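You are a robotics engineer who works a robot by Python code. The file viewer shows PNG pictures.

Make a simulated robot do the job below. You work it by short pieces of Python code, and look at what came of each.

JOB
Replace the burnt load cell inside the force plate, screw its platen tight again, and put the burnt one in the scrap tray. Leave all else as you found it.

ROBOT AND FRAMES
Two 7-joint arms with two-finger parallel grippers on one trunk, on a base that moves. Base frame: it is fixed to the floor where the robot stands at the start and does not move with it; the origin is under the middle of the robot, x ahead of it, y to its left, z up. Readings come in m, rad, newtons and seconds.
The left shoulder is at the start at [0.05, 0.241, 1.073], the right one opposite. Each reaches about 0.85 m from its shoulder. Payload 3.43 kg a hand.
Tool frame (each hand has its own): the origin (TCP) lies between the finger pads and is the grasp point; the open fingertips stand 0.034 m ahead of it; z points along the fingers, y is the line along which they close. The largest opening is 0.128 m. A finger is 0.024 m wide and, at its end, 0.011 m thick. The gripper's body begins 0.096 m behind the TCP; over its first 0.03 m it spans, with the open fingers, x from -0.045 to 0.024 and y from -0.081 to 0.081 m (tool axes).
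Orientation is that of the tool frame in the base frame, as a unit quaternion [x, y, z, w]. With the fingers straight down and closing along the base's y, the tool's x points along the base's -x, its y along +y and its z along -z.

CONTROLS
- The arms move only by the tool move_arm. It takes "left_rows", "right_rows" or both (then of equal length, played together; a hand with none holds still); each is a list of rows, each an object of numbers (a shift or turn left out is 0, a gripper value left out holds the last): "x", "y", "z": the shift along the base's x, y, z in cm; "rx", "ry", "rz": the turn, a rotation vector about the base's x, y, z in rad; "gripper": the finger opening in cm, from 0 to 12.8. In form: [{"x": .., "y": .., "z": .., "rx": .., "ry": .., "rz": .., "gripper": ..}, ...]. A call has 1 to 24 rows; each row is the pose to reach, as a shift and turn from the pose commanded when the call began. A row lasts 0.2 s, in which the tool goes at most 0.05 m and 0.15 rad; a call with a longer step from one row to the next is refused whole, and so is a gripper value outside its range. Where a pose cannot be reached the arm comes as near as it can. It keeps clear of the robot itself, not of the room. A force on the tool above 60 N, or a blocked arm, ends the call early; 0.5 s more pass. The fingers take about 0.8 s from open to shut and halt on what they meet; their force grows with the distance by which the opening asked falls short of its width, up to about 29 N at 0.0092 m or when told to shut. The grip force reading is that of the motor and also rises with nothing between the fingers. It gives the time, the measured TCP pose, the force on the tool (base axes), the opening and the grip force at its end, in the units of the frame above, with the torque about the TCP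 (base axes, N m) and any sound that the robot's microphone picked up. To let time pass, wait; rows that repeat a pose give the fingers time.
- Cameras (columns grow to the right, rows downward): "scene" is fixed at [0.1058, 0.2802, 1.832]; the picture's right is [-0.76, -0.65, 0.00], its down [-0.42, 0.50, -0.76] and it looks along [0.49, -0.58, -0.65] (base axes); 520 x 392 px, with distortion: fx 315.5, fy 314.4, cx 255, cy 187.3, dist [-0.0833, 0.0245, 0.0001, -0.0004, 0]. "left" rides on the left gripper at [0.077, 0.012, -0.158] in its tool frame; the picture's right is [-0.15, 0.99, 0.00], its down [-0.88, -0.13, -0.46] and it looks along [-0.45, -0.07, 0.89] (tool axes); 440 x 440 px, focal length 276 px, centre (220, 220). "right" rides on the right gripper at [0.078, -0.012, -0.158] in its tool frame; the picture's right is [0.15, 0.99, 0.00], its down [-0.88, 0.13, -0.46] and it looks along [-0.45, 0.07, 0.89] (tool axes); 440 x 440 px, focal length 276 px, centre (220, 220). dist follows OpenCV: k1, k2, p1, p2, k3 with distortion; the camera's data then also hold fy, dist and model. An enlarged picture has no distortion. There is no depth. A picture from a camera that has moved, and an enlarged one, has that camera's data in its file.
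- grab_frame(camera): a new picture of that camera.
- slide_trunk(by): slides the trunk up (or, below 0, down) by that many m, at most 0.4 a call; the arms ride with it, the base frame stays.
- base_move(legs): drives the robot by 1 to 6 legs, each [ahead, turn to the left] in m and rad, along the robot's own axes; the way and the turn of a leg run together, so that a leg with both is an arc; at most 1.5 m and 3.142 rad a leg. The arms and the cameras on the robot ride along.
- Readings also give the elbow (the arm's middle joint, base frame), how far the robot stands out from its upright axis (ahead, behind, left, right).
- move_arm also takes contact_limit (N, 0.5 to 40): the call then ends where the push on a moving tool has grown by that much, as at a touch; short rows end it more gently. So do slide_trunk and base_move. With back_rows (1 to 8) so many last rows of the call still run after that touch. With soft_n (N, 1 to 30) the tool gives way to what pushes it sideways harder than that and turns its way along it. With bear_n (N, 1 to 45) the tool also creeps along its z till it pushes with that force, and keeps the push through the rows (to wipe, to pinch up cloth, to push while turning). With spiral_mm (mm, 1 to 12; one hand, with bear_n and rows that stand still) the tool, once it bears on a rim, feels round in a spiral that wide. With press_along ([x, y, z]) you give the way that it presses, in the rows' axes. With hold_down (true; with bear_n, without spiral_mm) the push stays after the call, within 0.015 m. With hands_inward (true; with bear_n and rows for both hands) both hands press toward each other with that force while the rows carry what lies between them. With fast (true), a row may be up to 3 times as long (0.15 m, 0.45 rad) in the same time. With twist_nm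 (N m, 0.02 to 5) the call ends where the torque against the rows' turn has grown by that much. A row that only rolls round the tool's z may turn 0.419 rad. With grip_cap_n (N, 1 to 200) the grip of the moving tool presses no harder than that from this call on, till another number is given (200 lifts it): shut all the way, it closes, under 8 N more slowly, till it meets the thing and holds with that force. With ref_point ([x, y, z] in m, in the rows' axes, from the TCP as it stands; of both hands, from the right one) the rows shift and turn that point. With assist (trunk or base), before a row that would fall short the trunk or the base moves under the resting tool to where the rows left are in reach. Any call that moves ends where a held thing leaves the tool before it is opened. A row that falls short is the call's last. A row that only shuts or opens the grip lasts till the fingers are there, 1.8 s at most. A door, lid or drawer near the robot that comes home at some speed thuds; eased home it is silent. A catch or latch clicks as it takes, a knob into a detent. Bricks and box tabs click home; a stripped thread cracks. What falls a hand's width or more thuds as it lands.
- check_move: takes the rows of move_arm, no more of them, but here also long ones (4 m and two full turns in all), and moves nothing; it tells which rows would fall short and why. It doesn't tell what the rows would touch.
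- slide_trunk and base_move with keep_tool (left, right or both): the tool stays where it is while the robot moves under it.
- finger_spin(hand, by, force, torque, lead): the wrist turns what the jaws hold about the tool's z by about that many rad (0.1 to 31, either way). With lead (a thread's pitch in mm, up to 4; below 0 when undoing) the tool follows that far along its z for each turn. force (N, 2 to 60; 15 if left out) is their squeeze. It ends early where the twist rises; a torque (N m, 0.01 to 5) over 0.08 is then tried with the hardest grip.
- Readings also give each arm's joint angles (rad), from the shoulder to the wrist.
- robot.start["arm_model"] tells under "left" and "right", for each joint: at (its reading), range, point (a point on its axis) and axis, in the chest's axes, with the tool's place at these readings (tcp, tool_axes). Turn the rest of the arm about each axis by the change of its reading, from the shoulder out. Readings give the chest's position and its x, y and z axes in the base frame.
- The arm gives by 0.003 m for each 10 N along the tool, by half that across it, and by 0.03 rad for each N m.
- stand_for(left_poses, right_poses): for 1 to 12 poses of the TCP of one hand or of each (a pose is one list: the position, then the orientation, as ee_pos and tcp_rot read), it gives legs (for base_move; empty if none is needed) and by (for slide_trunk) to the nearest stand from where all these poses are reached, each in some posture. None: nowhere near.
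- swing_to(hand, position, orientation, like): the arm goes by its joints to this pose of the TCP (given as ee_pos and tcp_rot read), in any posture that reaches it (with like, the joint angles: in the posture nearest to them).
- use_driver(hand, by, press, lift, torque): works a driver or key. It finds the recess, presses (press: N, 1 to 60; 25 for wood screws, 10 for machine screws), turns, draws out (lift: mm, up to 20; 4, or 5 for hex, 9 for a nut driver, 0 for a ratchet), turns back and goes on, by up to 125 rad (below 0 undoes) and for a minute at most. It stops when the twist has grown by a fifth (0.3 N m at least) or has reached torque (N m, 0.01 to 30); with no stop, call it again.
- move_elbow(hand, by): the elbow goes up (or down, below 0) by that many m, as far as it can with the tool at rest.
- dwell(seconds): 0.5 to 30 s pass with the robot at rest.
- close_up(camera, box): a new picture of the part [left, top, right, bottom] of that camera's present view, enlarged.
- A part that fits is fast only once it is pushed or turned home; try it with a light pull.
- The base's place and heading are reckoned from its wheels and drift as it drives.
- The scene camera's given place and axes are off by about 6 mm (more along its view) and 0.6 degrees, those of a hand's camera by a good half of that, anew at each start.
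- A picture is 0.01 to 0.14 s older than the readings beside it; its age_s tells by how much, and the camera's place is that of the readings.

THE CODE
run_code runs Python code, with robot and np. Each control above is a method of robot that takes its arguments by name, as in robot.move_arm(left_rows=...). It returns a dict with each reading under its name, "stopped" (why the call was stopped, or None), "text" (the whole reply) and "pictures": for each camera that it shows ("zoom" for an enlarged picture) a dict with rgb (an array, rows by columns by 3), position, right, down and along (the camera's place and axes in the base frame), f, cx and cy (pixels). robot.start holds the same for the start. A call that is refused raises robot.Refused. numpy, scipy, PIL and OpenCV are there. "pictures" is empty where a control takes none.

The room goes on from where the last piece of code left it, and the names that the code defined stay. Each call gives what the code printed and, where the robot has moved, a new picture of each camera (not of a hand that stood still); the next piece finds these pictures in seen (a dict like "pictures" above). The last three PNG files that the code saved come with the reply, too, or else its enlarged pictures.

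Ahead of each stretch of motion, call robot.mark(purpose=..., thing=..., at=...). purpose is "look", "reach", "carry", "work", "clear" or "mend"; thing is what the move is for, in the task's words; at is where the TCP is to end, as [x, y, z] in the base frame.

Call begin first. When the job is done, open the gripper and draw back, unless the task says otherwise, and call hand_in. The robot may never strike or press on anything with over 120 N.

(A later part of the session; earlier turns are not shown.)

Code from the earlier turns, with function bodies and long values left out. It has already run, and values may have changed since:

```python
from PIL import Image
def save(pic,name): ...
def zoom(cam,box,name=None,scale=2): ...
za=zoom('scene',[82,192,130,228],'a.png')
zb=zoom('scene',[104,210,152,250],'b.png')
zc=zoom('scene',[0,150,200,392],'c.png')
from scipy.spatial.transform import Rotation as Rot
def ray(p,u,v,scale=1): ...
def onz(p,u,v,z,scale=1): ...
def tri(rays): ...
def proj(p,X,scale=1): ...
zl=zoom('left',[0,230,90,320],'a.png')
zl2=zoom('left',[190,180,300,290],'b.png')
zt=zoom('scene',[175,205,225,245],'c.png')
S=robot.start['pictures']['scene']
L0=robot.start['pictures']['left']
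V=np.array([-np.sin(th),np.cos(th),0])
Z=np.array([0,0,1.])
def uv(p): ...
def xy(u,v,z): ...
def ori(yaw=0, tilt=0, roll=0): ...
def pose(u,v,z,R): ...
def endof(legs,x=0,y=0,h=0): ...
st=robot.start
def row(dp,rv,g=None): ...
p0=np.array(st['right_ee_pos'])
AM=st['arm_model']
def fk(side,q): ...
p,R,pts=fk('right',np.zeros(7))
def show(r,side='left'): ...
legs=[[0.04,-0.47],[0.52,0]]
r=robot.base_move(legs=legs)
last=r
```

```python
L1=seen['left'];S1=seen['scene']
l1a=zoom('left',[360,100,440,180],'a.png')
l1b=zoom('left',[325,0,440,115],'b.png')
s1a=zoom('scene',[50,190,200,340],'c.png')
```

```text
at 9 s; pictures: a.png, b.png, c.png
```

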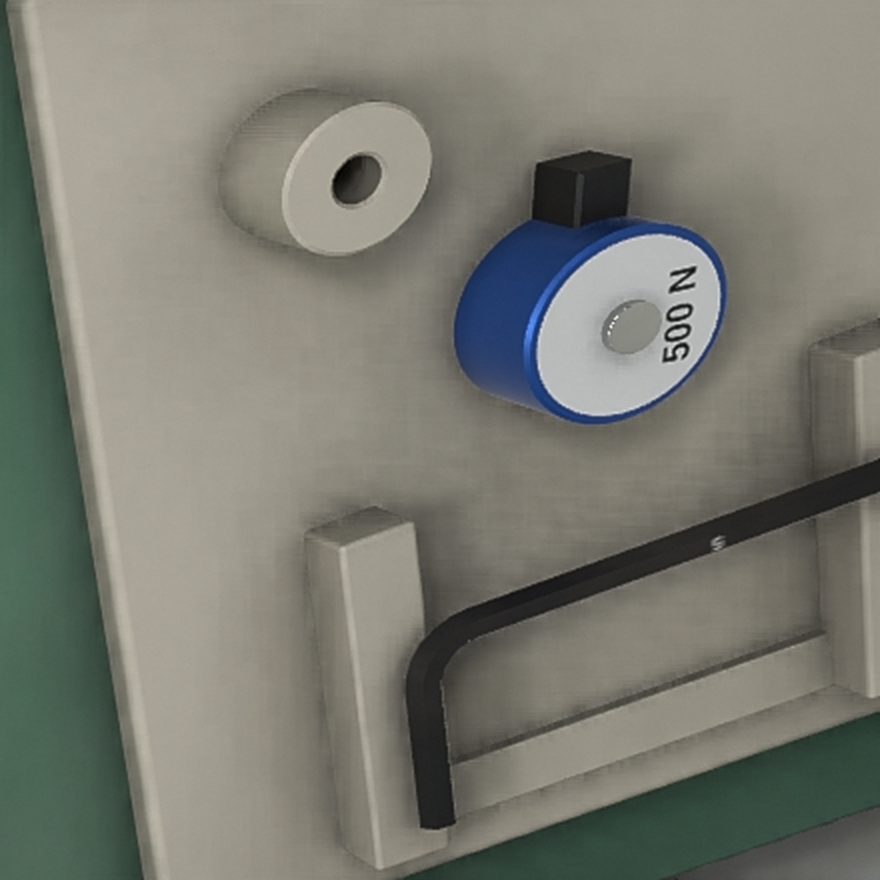

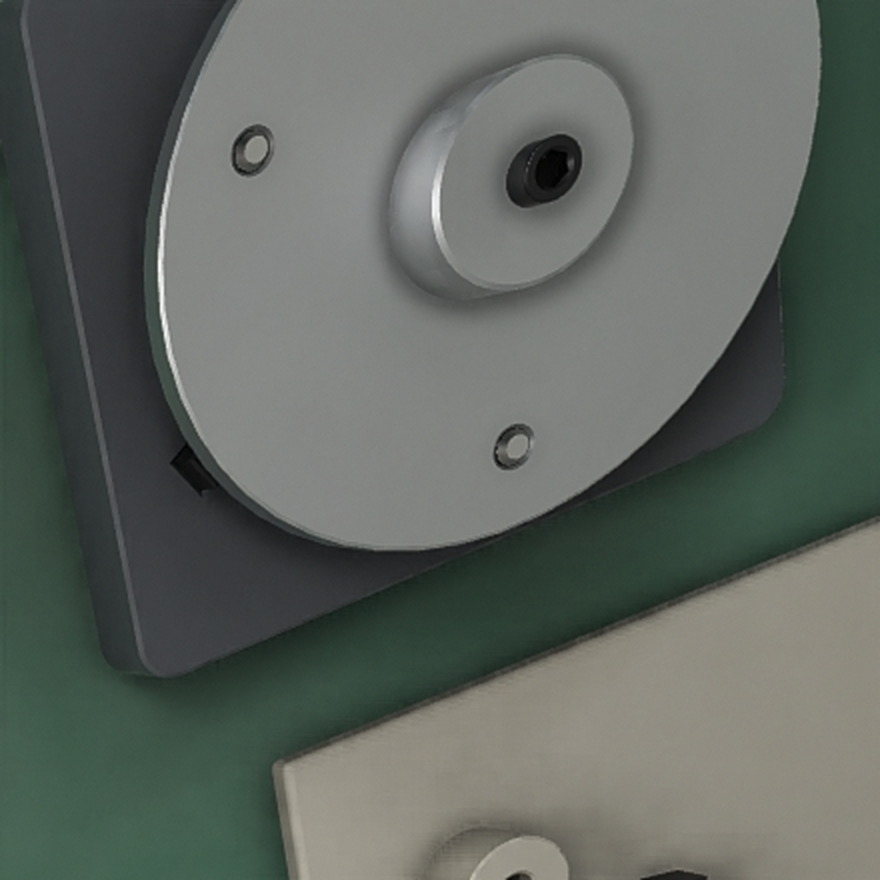

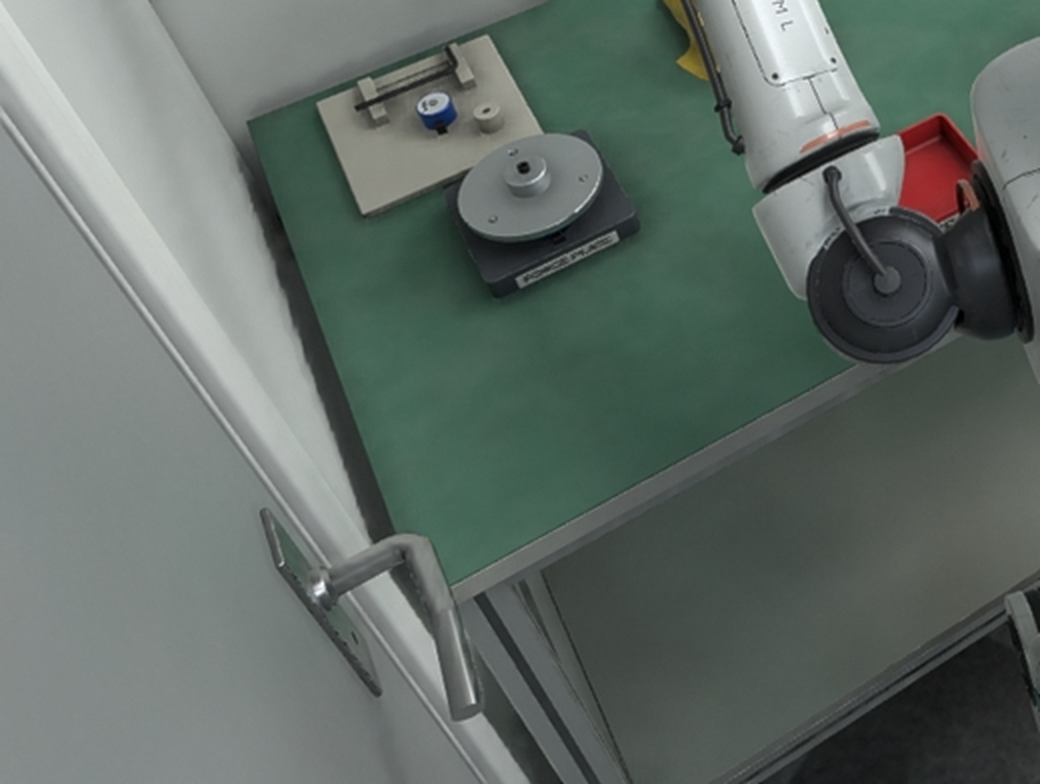

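```python
def gam(p,name,g=0.5,scale=2,gain=1.0):
    a=(np.clip(gain*p['rgb']/255.,0,1)**g*255).astype(np.uint8)
    im=Image.fromarray(a); im.resize((im.width*scale,im.height*scale),Image.LANCZOS).save(name)
def T2(*a):
    x,e=tri([ray(p,u,v,2) for p,u,v in a]); return uv(x),np.round(e,4)
print('holder',T2((l1a,357,180),(za,726,427)))
print('cell button',T2((l1a,635,325),(za,505,391)))
print('key 5',T2((l1a,717,543),(za,401,321)))
print('key tip',T2((l1a,437,826),(za,563,167)))
print('block R front right top',T2((l1a,343,546),(za,677,289)))
print('block R front right bot',T2((l1a,306,530),(za,689,325)))
print('screw',T2((l1b,554,167),(zb,417,246)))
print('hub top',T2((l1b,537,170),(zb,425,268)))
print('pin R',T2((l1b,253,150),(zb,648,296)))
print('pin back',T2((l1b,515,446),(zb,380,197)))
print('base back right top',T2((l1b,152,670),(zb,648,110)))
print('handle end',T2((zl2,490,275),(s1a,466,710)))
k1=zoom('left',[392,145,422,178]);gam(k1,'a.png',0.6,gain=3)
k2=zoom('left',[386,12,406,32]);gam(k2,'b.png',0.6,gain=3)
k3=zoom('left',[412,132,440,160]);gam(k3,'c.png',0.6,gain=3)
```

```text
holder (array([1.2211, 0.2181, 0.8292]), array([0.0061, 0.0061]))
cell button (array([1.257 , 0.2529, 0.8326]), array([0.0056, 0.0056]))
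key 5 (array([1.2975, 0.2644, 0.829 ]), array([0.0055, 0.0055]))
key tip (array([1.3293, 0.2202, 0.8273]), array([0.0056, 0.0056]))
block R front right top (array([1.2778, 0.2123, 0.8239]), array([0.0062, 0.0062]))
block R front right bot (array([1.2782, 0.2128, 0.8124]), array([0.006, 0.006]))
screw (array([1.0913, 0.2174, 0.8693]), array([0.006, 0.006]))
hub top (array([1.0909, 0.2178, 0.8629]), array([0.0063, 0.0063]))
pin R (array([1.0698, 0.1801, 0.847 ]), array([0.0064, 0.0064]))
pin back (array([1.134 , 0.2173, 0.8484]), array([0.0061, 0.0061]))
base back right top (array([1.1505, 0.1561, 0.8242]), array([0.0063, 0.0063]))
handle end (array([0.5472, 0.3791, 1.0423]), array([0.0034, 0.0034]))
at 9 s; pictures: a.png, b.png, c.png
```

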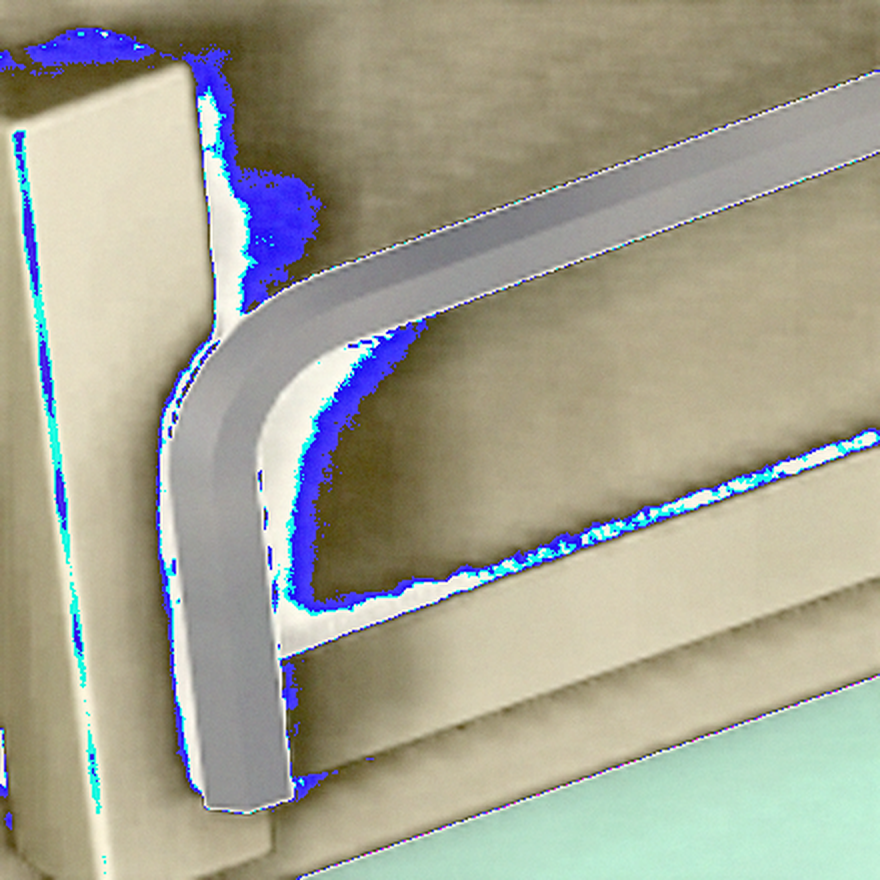

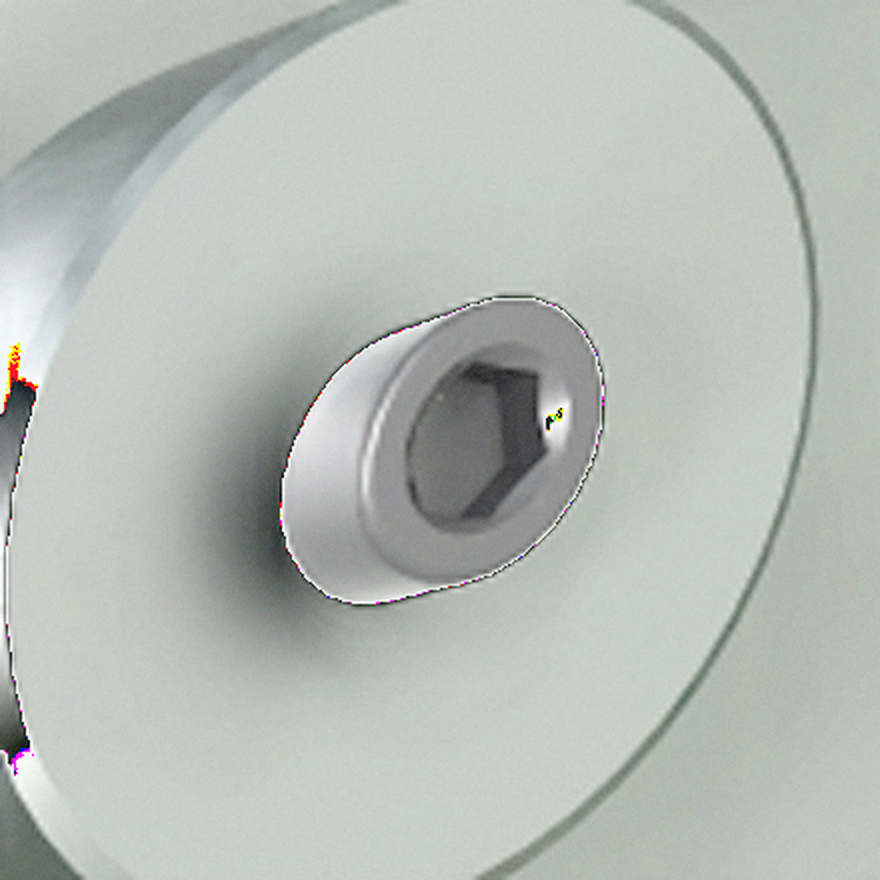

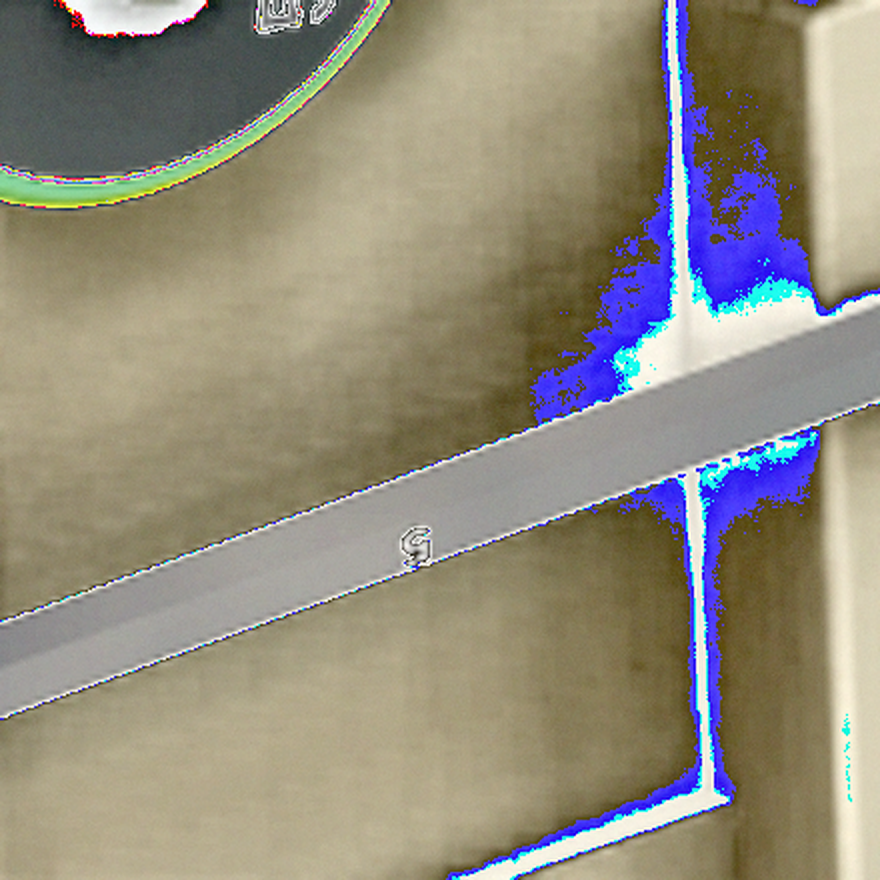

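```python
def gam(p,name,g=0.5,scale=2,gain=1.0):
    a=(np.clip(gain*p['rgb'].astype(float)/255.,0,1)**g*255).astype(np.uint8)
    im=Image.fromarray(a); im.resize((im.width*scale,im.height*scale),Image.LANCZOS).save(name)
R1=seen['right']
l1c=zoom('left',[120,0,215,95],'a.png')
r1c=zoom('right',[335,150,440,255],'b.png')
```

```text
at 9 s; pictures: a.png, b.png
```

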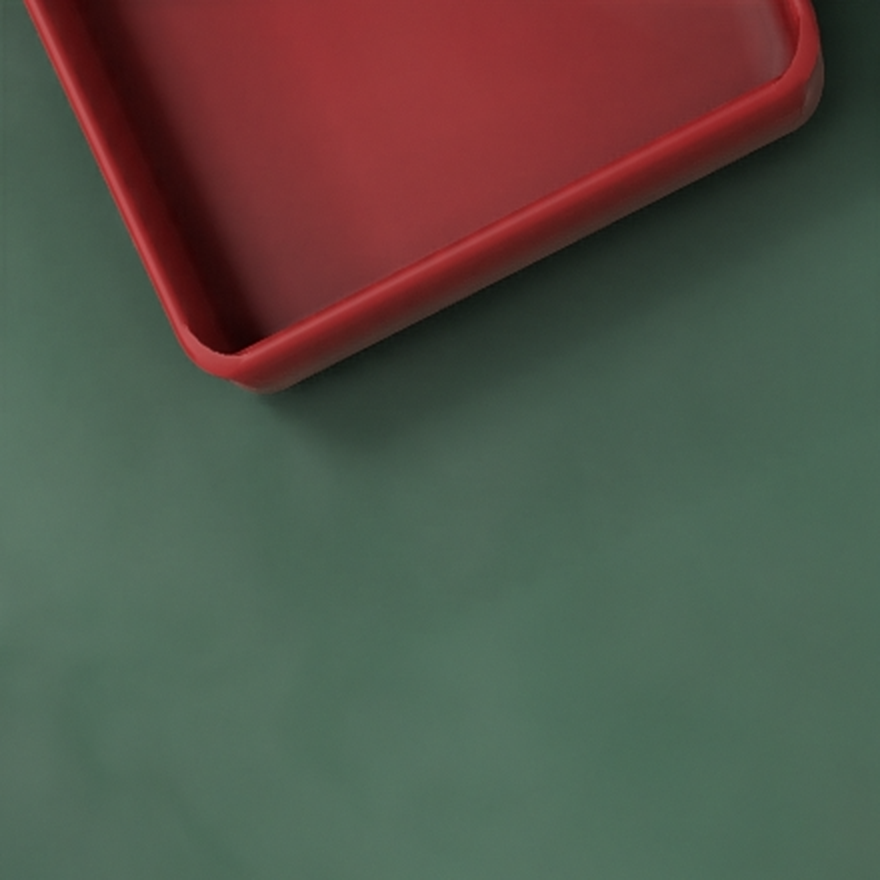

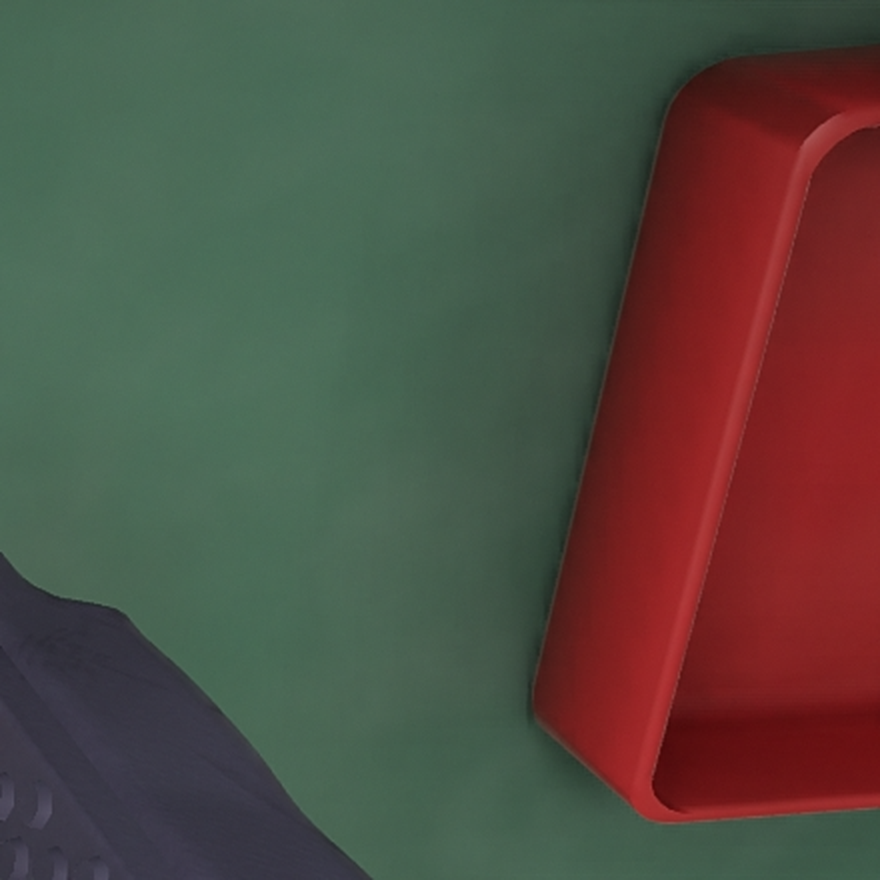

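```python
print('back right inner top L-R',T2((l1c,208,347),(r1c,662,806)))
print('L-S',T2((l1c,208,347),(zt,618,162)),'R-S',T2((r1c,662,806),(zt,618,162)))
print('front right inner top L0-R',T2((zl,108,533),(r1c,833,145)),'L0-S',T2((zl,108,533),(zt,838,422)),'R-S',T2((r1c,833,145),(zt,838,422)))
for h in (0.76,0.78,0.80,0.81):
    print(h,'edge R1',uv(onz(R1,80,124,h)),uv(onz(R1,430,92,h)),'L0',uv(onz(L0,0,248,h)),uv(onz(L0,234,263,h)),'S',uv(onz(s1a,452,587,h,2)),uv(onz(S,339,181,h)))
    print('   back L1',uv(onz(L1,110,287,h)),uv(onz(L1,430,178,h)),'S',uv(onz(s1a,247,121,h,2)),uv(onz(zc,800,8,h,2)))
```

```text
back right inner top L-R (array([ 0.9759, -0.0994,  0.83  ]), array([0.0012, 0.0012]))
L-S (array([ 0.9719, -0.1068,  0.8219]), array([0.0068, 0.0068])) R-S (array([ 0.9655, -0.1086,  0.8366]), array([0.0054, 0.0054]))
front right inner top L0-R (array([ 0.8743, -0.0963,  0.822 ]), array([0.0029, 0.0029])) L0-S (array([ 0.9022, -0.1271,  0.7868]), array([0.0008, 0.0008])) R-S (array([ 0.8679, -0.1073,  0.8344]), array([0.0048, 0.0048]))
0.76 edge R1 [ 0.7989 -0.506   0.76  ] [ 0.8044 -0.0759  0.76  ] L0 [ 0.8179 -0.1478  0.76  ] [0.818  0.4043 0.76  ] S [0.8221 0.3844 0.76  ] [ 0.8128 -0.8367  0.76  ]
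   back L1 [ 1.3972 -0.4549  0.76  ] [1.4021 0.3161 0.76  ] S [1.4179 0.3962 0.76  ] [ 1.4161 -0.5051  0.76  ]
0.78 edge R1 [ 0.797  -0.4961  0.78  ] [ 0.8022 -0.0896  0.78  ] L0 [ 0.8034 -0.13    0.78  ] [0.8035 0.4019 0.78  ] S [0.8075 0.3828 0.78  ] [ 0.7984 -0.8156  0.78  ]
   back L1 [ 1.385  -0.4387  0.78  ] [1.3898 0.304  0.78  ] S [1.3922 0.3944 0.78  ] [ 1.3904 -0.4901  0.78  ]
0.8 edge R1 [ 0.7952 -0.4863  0.8   ] [ 0.8001 -0.1033  0.8   ] L0 [ 0.7889 -0.1122  0.8   ] [0.789  0.3995 0.8   ] S [0.7929 0.3812 0.8   ] [ 0.784  -0.7944  0.8   ]
   back L1 [ 1.3729 -0.4226  0.8   ] [1.3775 0.2919 0.8   ] S [1.3665 0.3925 0.8   ] [ 1.3648 -0.4752  0.8   ]
0.81 edge R1 [ 0.7943 -0.4813  0.81  ] [ 0.799  -0.1101  0.81  ] L0 [ 0.7817 -0.1033  0.81  ] [0.7817 0.3983 0.81  ] S [0.7856 0.3803 0.81  ] [ 0.7768 -0.7838  0.81  ]
   back L1 [ 1.3668 -0.4146  0.81  ] [1.3713 0.2859 0.81  ] S [1.3537 0.3916 0.81  ] [ 1.3519 -0.4677  0.81  ]
at 9 s; pictures: none, as the robot has not moved
```

```python
from scipy.spatial.transform import Slerp
from scipy.optimize import least_squares
from scipy.interpolate import CubicSpline, PchipInterpolator
H=0.80
def meas(r,s='left'): return np.array(r[s+'_ee_pos']),Rot.from_quat(r[s+'_tcp_rot'])
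cmd={s:meas(last,s) for s in ('left','right')}
def mkrows(wps,side='left',step=0.035,astep=0.13,ease=True,start=None):
    # wps: list of (pos_base,R,grip or None); dense polyline then resampled with ease in/out
    p0,R0_=start or cmd[side]; P=[p0]+[np.array(w[0]) for w in wps]; Rs=[R0_]+[w[1] for w in wps]
    c=[max(np.linalg.norm(P[i+1]-P[i])/step,(Rs[i+1]*Rs[i].inv()).magnitude()/astep,1e-3) for i in range(len(wps))]
    s=np.concatenate([[0],np.cumsum(c)]); n=int(np.ceil(s[-1]-1e-6))
    if ease and n>=3 and n<24:
        w=np.ones(n+1);w[0]=w[-1]=0.5;ts=np.cumsum(w)/w.sum()*s[-1]
    else: ts=np.arange(1,n+1)/n*s[-1]
    ts=np.minimum(ts,s[-1]); sl=Slerp(s,Rot.concatenate(Rs)); rows=[]
    for t in ts:
        p=np.array([np.interp(t,s,np.array(P)[:,k]) for k in range(3)]); i=min(np.searchsorted(s,t-1e-9)-1,len(wps)-1)
        g=wps[i][2] if len(wps[i])>2 else None
        rows.append(row(p-p0,(sl(t)*R0_.inv()).as_rotvec(),g))
    return rows
def go(wps,side='left',step=0.035,astep=0.13,hold=0,quiet=False,**kw):
    global last
    rows=mkrows(wps,side,step,astep); rows+= [rows[-1]]*hold
    p0,R0_=cmd[side]
    ab=[(p0+np.array([w['x'],w['y'],w['z']])/100,Rot.from_rotvec([w['rx'],w['ry'],w['rz']])*R0_,w.get('gripper')) for w in rows]
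    for i in range(0,len(ab),24):
        p0,R0_=cmd[side]; ch=ab[i:i+24]
        r=robot.move_arm(**{side+'_rows':[row(p-p0,(R*R0_.inv()).as_rotvec(),g) for p,R,g in ch]},**kw); last=r
        if r['stopped']: cmd[side]=meas(r,side); break
        cmd[side]=(ch[-1][0],ch[-1][1])
    if not quiet:
        show(r,side); pm,Rm=meas(r,side); print('  err mm',uv(pm-cmd[side][0])*1000,'deg',np.degrees(uv((Rm*cmd[side][1].inv()).as_rotvec())))
    return r
def chk(wps,side='left'):
    p0,R0_=cmd[side]
    r=robot.check_move(**{side+'_rows':[row(np.array(w[0])-p0,(w[1]*R0_.inv()).as_rotvec()) for w in wps]}); print(r['text'])
def iks(side,p,R,chest=None,head=None,n=40,seed=0):
    chest=np.array(last['chest position']) if chest is None else chest
    head=last['robot x, y, heading'][2] if head is None else head
    C=Rot.from_rotvec([0,0,head]); pc=C.inv().apply(p-chest); Rc=(C.inv()*R)
    rg=np.array(AM[side]['range']); rs=np.random.RandomState(seed); out=[]
    for k in range(n):
        def f(q):
            a,b,_=fk(side,q); return np.r_[a-pc,0.3*(Rot.from_matrix(b)*Rc.inv()).as_rotvec()]
        s=least_squares(f,rs.uniform(rg[:,0],rg[:,1]),bounds=(rg[:,0],rg[:,1]),max_nfev=40)
        if s.cost<1e-7: out.append((s.x,uv(C.apply(fk(side,s.x)[2][3])+chest)))
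    return sorted(out,key=lambda a:a[1][2])
Rk=ori(90,30); zk_=Rk.apply([0,0,1])
Kg=xy(1.30,0.262,0.822); Pk=Kg-0.028*zk_
print('grasp')
for q,e in iks('left',Pk,Rk,n=14): print(q.round(2),e.round(3))
Sc=xy(1.092,0.22,0.866)
for ps in (0,30,60,90):
    Y=Rot.from_rotvec([0,0,np.radians(ps)]); Ru=Y*ori(-90,60)
    P=Sc+0.027*Z+Y.apply(-0.042*V)-0.028*Ru.apply([0,0,1]); print('use',ps,uv(P))
    for q,e in iks('left',P,Ru,n=14): print(q.round(2),e.round(3))
```

```text
grasp
[ 0.98  0.4   0.42  1.02  0.03 -1.55  1.23] [0.91  0.162 0.932]
[ 1.21  1.   -1.    1.02 -1.97  1.18 -1.37] [0.871 0.299 1.02 ]
[ 1.31  1.03 -1.19  1.02  1.26 -1.12  1.8 ] [0.871 0.303 1.036]
[ 1.47  0.05  1.48  1.02  2.1   1.25 -2.45] [0.948 0.057 1.044]
[ 2.01  0.91 -2.54  1.02 -1.08  0.7  -1.39] [0.882 0.28  1.142]
[-1.02  2.55 -0.09  1.02 -0.07  0.52 -1.89] [0.907 0.209 1.19 ]
use 0 [1.0678 0.178  0.907 ]
[-0.15  0.59  0.47  2.46  0.45 -1.4  -1.2 ] [0.666 0.275 0.82 ]
[-0.17  0.61  0.46  2.46 -2.68  1.39  1.97] [0.665 0.282 0.825]
[ 0.58 -0.37  0.91  2.46  0.03 -1.73 -2.38] [ 0.784 -0.039  0.833]
[ 0.6  -0.39  0.93  2.46  0.01 -1.73 -2.41] [ 0.788 -0.045  0.839]
[-0.46  1.    0.5   2.46  0.48 -1.18 -0.76] [0.654 0.369 0.923]
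[ 1.33  1.78 -1.57  2.46 -2.78  0.94  2.98] [0.676 0.405 1.083]
[ 1.17  1.78 -1.43  2.46  0.35 -0.93 -0.12] [0.678 0.405 1.093]
[ 2.06 -0.39  2.21  2.46 -0.46 -1.37  2.54] [ 0.874 -0.067  1.2  ]
use 30 [1.092  0.1715 0.907 ]
[ 0.34 -0.3   0.32  2.33  2.48  1.43  1.59] [ 0.736 -0.015  0.799]
[ 0.59  1.13 -0.67  2.33  0.2  -1.84 -0.11] [0.8   0.34  0.962]
[ 0.74  1.19 -0.84  2.33  0.26 -1.82 -0.02] [0.805 0.346 0.987]
[ 1.17  1.27 -1.32  2.32 -2.78  1.77 -3.  ] [0.814 0.352 1.034]
[-1.14  1.94  0.9   2.33  0.51 -1.66  0.4 ] [0.827 0.343 1.114]
use 60 [1.1162 0.178  0.907 ]
[ 0.57 -0.35  0.27  1.9  -1.29 -1.46 -1.  ] [ 0.785 -0.044  0.836]
[ 0.58 -0.4   0.31  1.9  -1.32 -1.41 -1.02] [ 0.782 -0.056  0.842]
[ 1.73  0.89 -1.93  1.9   0.78 -2.01  0.63] [0.899 0.269 1.099]
[ 1.74  0.89 -1.94  1.9   0.79 -2.    0.63] [0.899 0.268 1.102]
[ 1.76  0.89 -1.96  1.9  -2.34  1.99 -2.5 ] [0.899 0.267 1.105]
[-0.98  2.49  0.61  1.9   1.13 -1.68  0.87] [0.899 0.216 1.201]
use 90 [1.134  0.1958 0.907 ]
[ 0.83  0.    0.06  1.32 -1.24 -1.99 -0.45] [0.876 0.04  0.878]
[ 1.84  0.59 -2.2   1.32  1.25 -1.99  0.83] [0.933 0.187 1.133]
[ 1.86  0.58 -2.24  1.32 -1.87  1.97 -2.31] [0.933 0.184 1.138]
[ 1.9   0.55 -2.32  1.32 -1.8   1.92 -2.29] [0.932 0.177 1.148]
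at 9 s; pictures: none, as the robot has not moved
```

```python
def ikfam(side,p,R,q0,j3s,chest=None,head=None):
    chest=np.array(last['chest position']) if chest is None else chest
    head=last['robot x, y, heading'][2] if head is None else head
    C=Rot.from_rotvec([0,0,head]); pc=C.inv().apply(p-chest); Rc=(C.inv()*R); out=[]
    for j3 in j3s:
        def f(q):
            a,b,_=fk(side,q); return np.r_[a-pc,0.3*(Rot.from_matrix(b)*Rc.inv()).as_rotvec(),0.1*(q[2]-j3)]
        s=least_squares(f,q0,max_nfev=60); out.append((s.x,uv(C.apply(fk(side,s.x)[2][3])+chest),s.cost))
    return out
ch=np.array(last['chest position'])
for dz in (0.07,0.14):
    print('DZ',dz)
    for q,e,c in ikfam('left',Pk,Rk,np.array([1.3,1,-1.2,1,1.26,-1.1,1.8]),(-0.6,-1.2,-1.8),chest=ch+dz*Z): print(' grasp',q.round(2),e.round(3),c<1e-7)
    for ps in (0,20,40,60,80):
        Y=Rot.from_rotvec([0,0,np.radians(ps)]); Ru=Y*ori(-90,60)
        P=Sc+0.027*Z+Y.apply(-0.042*V)-0.028*Ru.apply([0,0,1])
        for q,e,c in ikfam('left',P,Ru,np.array([1.,1.2,-1.2,2,0.3,-1.5,0]),(-0.6,-1.2,-1.8),chest=ch+dz*Z): print(' use',ps,q.round(2),e.round(3),c<1e-7)
```

```text
DZ 0.07
 grasp [ 0.92  0.87 -0.6   0.96  0.93 -1.15  1.69] [0.868 0.277 1.031] True
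 grasp [ 1.18  1.   -1.2   0.96  1.27 -0.97  1.79] [0.871 0.297 1.08 ] True
 grasp [ 1.5   1.01 -1.8   0.96  1.58 -0.8   1.82] [0.879 0.296 1.125] True
 use 0 [-0.04  1.78 -0.6   2.38 -0.09 -0.92  0.37] [0.734 0.388 1.197] True
 use 0 [ 0.63  1.69 -1.2   2.38 -0.03 -0.91  0.19] [0.712 0.399 1.163] True
 use 0 [ 1.27  1.69 -1.8   2.38  0.   -0.91  0.1 ] [0.701 0.402 1.144] True
 use 20 [ 0.23  1.25 -0.6   2.33  0.06 -1.5  -0.01] [0.753 0.368 1.042] True
 use 20 [ 0.77  1.36 -1.2   2.33  0.11 -1.48  0.17] [0.775 0.372 1.089] True
 use 20 [ 1.33  1.37 -1.8   2.33  0.15 -1.46  0.28] [0.789 0.369 1.119] True
 use 40 [ 0.41  0.85 -0.6   2.14 -0.13 -1.89 -0.14] [0.793 0.291 0.955] True
 use 40 [ 0.88  1.07 -1.2   2.14  0.17 -1.88  0.24] [0.834 0.32  1.045] True
 use 40 [ 1.4   1.09 -1.8   2.14  0.37 -1.81  0.48] [0.859 0.316 1.112] True
 use 60 [ 0.57  0.61 -0.6   1.84 -0.31 -2.09 -0.13] [0.833 0.222 0.933] True
 use 60 [ 0.99  0.86 -1.2   1.84  0.23 -2.11  0.34] [0.875 0.267 1.03 ] True
 use 60 [ 1.45  0.88 -1.8   1.84  0.61 -1.98  0.66] [0.901 0.265 1.113] True
 use 80 [ 0.75  0.47 -0.6   1.47 -0.38 -2.21 -0.01] [0.871 0.174 0.948] True
 use 80 [ 1.08  0.7  -1.2   1.47  0.31 -2.22  0.45] [0.904 0.221 1.032] True
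 use 80 [ 1.47  0.72 -1.8   1.47  0.81 -2.06  0.76] [0.925 0.22  1.114] True
DZ 0.14
 grasp [ 0.85  0.8  -0.6   0.82  0.92 -1.    1.63] [0.869 0.26  1.078] True
 grasp [ 1.07  0.91 -1.2   0.82  1.29 -0.83  1.74] [0.876 0.278 1.122] True
 grasp [ 1.34  0.92 -1.8   0.82  1.65 -0.66  1.76] [0.889 0.277 1.163] True
 use 0 [-0.15  1.53 -0.6   2.24 -0.27 -0.92  0.3 ] [0.73  0.393 1.186] True
 use 0 [ 0.44  1.54 -1.2   2.24 -0.28 -0.93  0.33] [0.735 0.392 1.192] True
 use 0 [ 1.03  1.55 -1.8   2.24 -0.28 -0.93  0.35] [0.738 0.392 1.195] True
 use 20 [ 0.07  1.12 -0.6   2.2  -0.15 -1.39  0.01] [0.735 0.355 1.068] True
 use 20 [ 0.58  1.27 -1.2   2.2  -0.08 -1.42  0.26] [0.777 0.362 1.124] True
 use 20 [ 1.11  1.28 -1.8   2.2  -0.03 -1.42  0.42] [0.805 0.356 1.161] True
 use 40 [ 0.26  0.78 -0.6   2.01 -0.27 -1.74 -0.07] [0.766 0.281 0.996] True
 use 40 [ 0.71  1.01 -1.2   2.01  0.03 -1.78  0.31] [0.824 0.311 1.081] True
 use 40 [ 1.21  1.03 -1.8   2.01  0.24 -1.74  0.58] [0.863 0.304 1.146] True
 use 60 [ 0.45  0.56 -0.6   1.72 -0.37 -1.95 -0.02] [0.808 0.215 0.979] True
 use 60 [ 0.84  0.8  -1.2   1.72  0.14 -2.    0.41] [0.863 0.258 1.066] True
 use 60 [ 1.29  0.83 -1.8   1.72  0.52 -1.9   0.73] [0.902 0.252 1.146] True
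 use 80 [ 0.65  0.42 -0.6   1.35 -0.38 -2.08  0.12] [0.853 0.165 0.995] True
 use 80 [ 0.96  0.64 -1.2   1.35  0.25 -2.1   0.53] [0.894 0.208 1.07 ] True
 use 80 [ 1.33  0.66 -1.8   1.35  0.75 -1.96  0.82] [0.925 0.205 1.146] True
at 9 s; pictures: none, as the robot has not moved
```

```python
fa=zoom('left',[100,175,170,245],'a.png'); fb=zoom('left',[285,150,355,220],'b.png')
pL1=meas(last)
def camtool(p,pose):
    P,R=pose
    return R.inv().apply(p['position']-P), R.inv().as_matrix()@np.array([p['right'],p['down'],p['along']]).T
ct,cR=camtool(L1,pL1); print(ct,cR); print(camtool(L0,meas(st)))
def simcam(P,R):
    M=R.as_matrix()@cR
    return dict(position=P+R.apply(ct),right=M[:,0],down=M[:,1],along=M[:,2],f=276.2,cx=220,cy=220)
pts=dict(screw=Sc,cell=xy(1.26,.255,.83),holder=xy(1.223,.22,.826),bend=xy(1.30,.22,.822),end=xy(1.30,.305,.822),front=xy(1.03,.22,.82))
for P,R in [(xy(1.19,0.20,1.02),ori(50,10)),(xy(1.2,0.22,1.0),ori(60,12)),(Pk-0.06*zk_,Rk)]:
    c=simcam(P,R); print({k:proj(c,v).round() for k,v in pts.items()})
chk([(xy(1.19,0.20,1.02),ori(50,10)),(Pk-0.06*zk_,Rk),(Pk,Rk)])
```

```text
[ 0.0777  0.0119 -0.1577] [[-0.145  -0.881  -0.4503]
 [ 0.9894 -0.1292 -0.0658]
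 [-0.0002 -0.4551  0.8904]]
(array([ 0.0784,  0.0108, -0.1569]), array([[-0.147 , -0.8805, -0.4506],
       [ 0.9891, -0.1309, -0.067 ],
       [-0.    , -0.4556,  0.8902]]))
{'screw': array([322.,  79.]), 'cell': array([232., 194.]), 'holder': array([232., 158.]), 'bend': array([196., 193.]), 'end': array([239., 228.]), 'front': array([367.,  19.])}
{'screw': array([342.,  73.]), 'cell': array([222., 184.]), 'holder': array([229., 145.]), 'bend': array([184., 177.]), 'end': array([223., 222.]), 'front': array([400.,  18.])}
{'screw': array([640., 123.]), 'cell': array([255., 171.]), 'holder': array([302., 123.]), 'bend': array([212., 128.]), 'end': array([226., 216.]), 'front': array([834.,  88.])}
every row is in reach
at 9 s; pictures: scene, a.png, b.png
```

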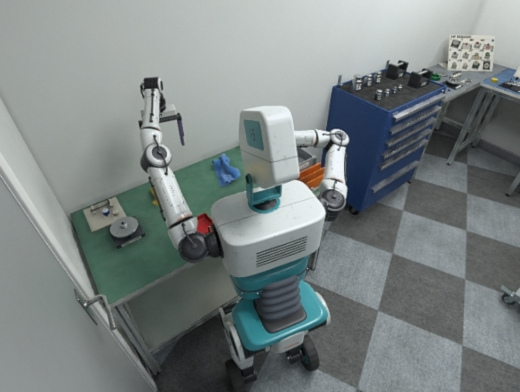

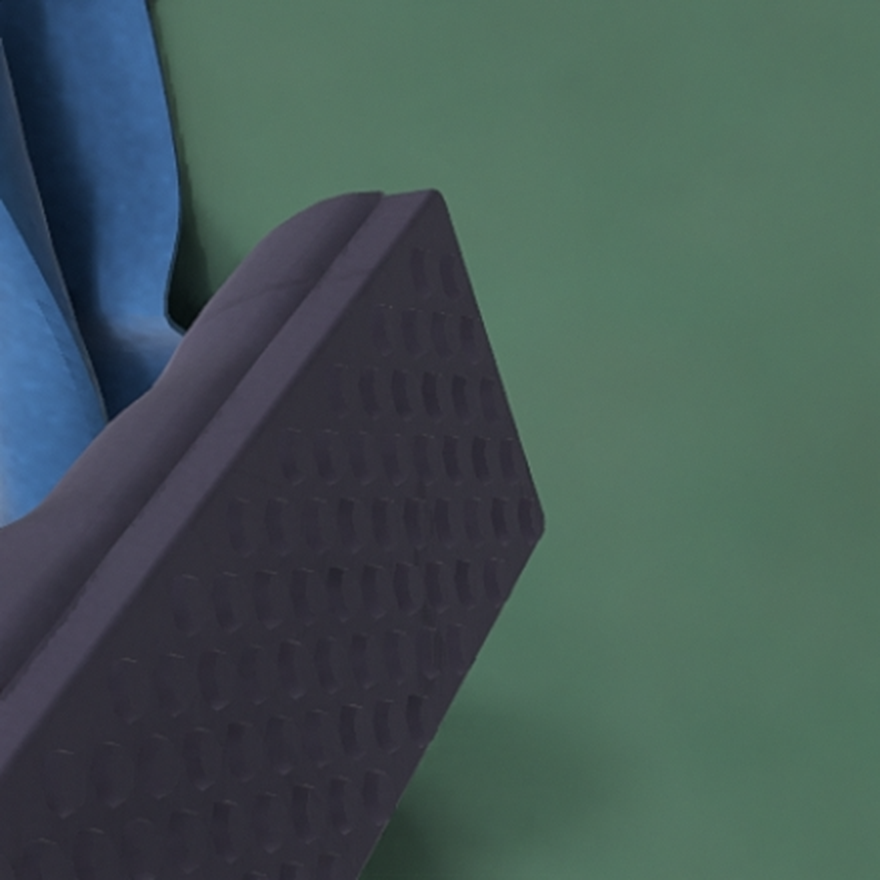

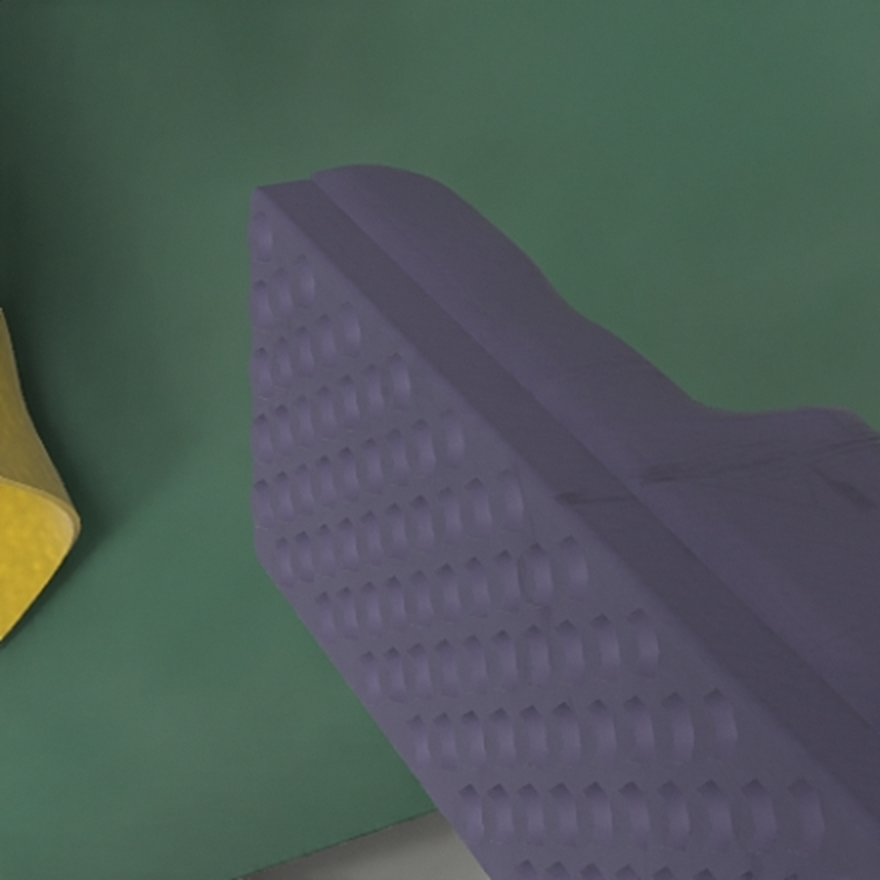

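```python
ct=np.array([0.0775,0.0117,-0.158])
def tray_(p,u,v,scale=2):
    # ray in tool frame
    u=(u+0.5)/scale-0.5;v=(v+0.5)/scale-0.5
    d=cR@np.array([(u-p['cx'])/p['f'],(v-p['cy'])/p['f'],1]); return ct,d/np.linalg.norm(d)
for p,u,v in [(fa,438,188),(fa,546,528),(fb,250,188),(fb,254,548)]:
    o,d=tray_(p,u,v); print(o+d*(0.034-o[2])/d[2])
robot.mark(purpose='reach',thing='hex key',at=list(map(float,Pk)))
r=go([(xy(1.2,0.22,1.0),ori(60,12),7.0)])
```

```text
[ 0.0143 -0.0612  0.034 ]
[-0.0083 -0.061   0.034 ]
[0.0151 0.0633 0.034 ]
[-0.0069  0.0634  0.034 ]
stopped: None | t 11.7
left uv [1.2004 0.2205 0.9992] F [-0.8547 -0.2991  0.3   ] T [-0.0075 -0.012  -0.01  ] open 0.07 grip 0.1
  q [2.199, 0.927, -2.143, 1.052, 1.848, -1.511, 1.332] elbow [0.86   0.2859 1.1824]
  chest [ 0.5341 -0.1249  1.073 ] base [0.4898, -0.2427, -0.473] | stops so far: 1
  err mm [ 0.4166  0.4978 -0.8   ] deg [ 0.2038  0.1467 -0.0878]
at 12 s; pictures: scene, left
```

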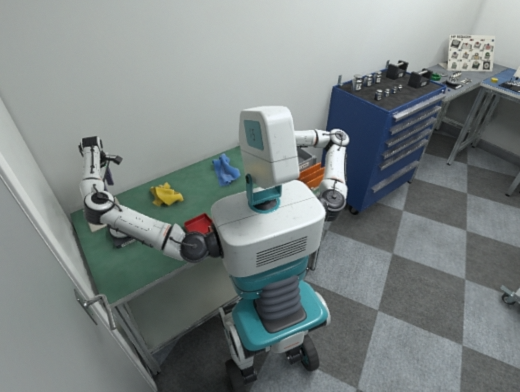

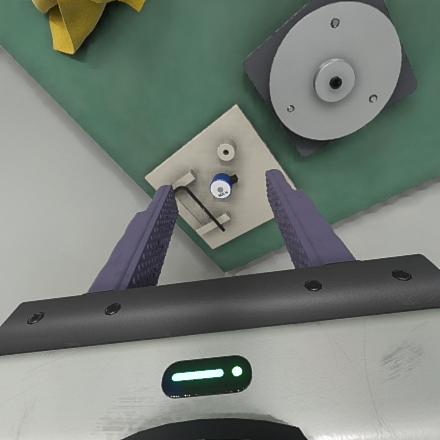

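```python
L2=seen['left'];pL2=meas(last);cL2=cmd['left']
print(camtool(L2,pL2)[0],camtool(L2,cL2)[0])
l2a=zoom('left',[160,135,260,235],'a.png')
l2b=zoom('left',[275,10,395,130],'b.png')
l2c=zoom('left',[322,69,350,97]);gam(l2c,'c.png',0.6,gain=2)
l2d=zoom('left',[150,155,300,305])
```

```text
[ 0.0778  0.0115 -0.1587] [ 0.0774  0.0111 -0.1578]
at 12 s; pictures: a.png, b.png, c.png
```

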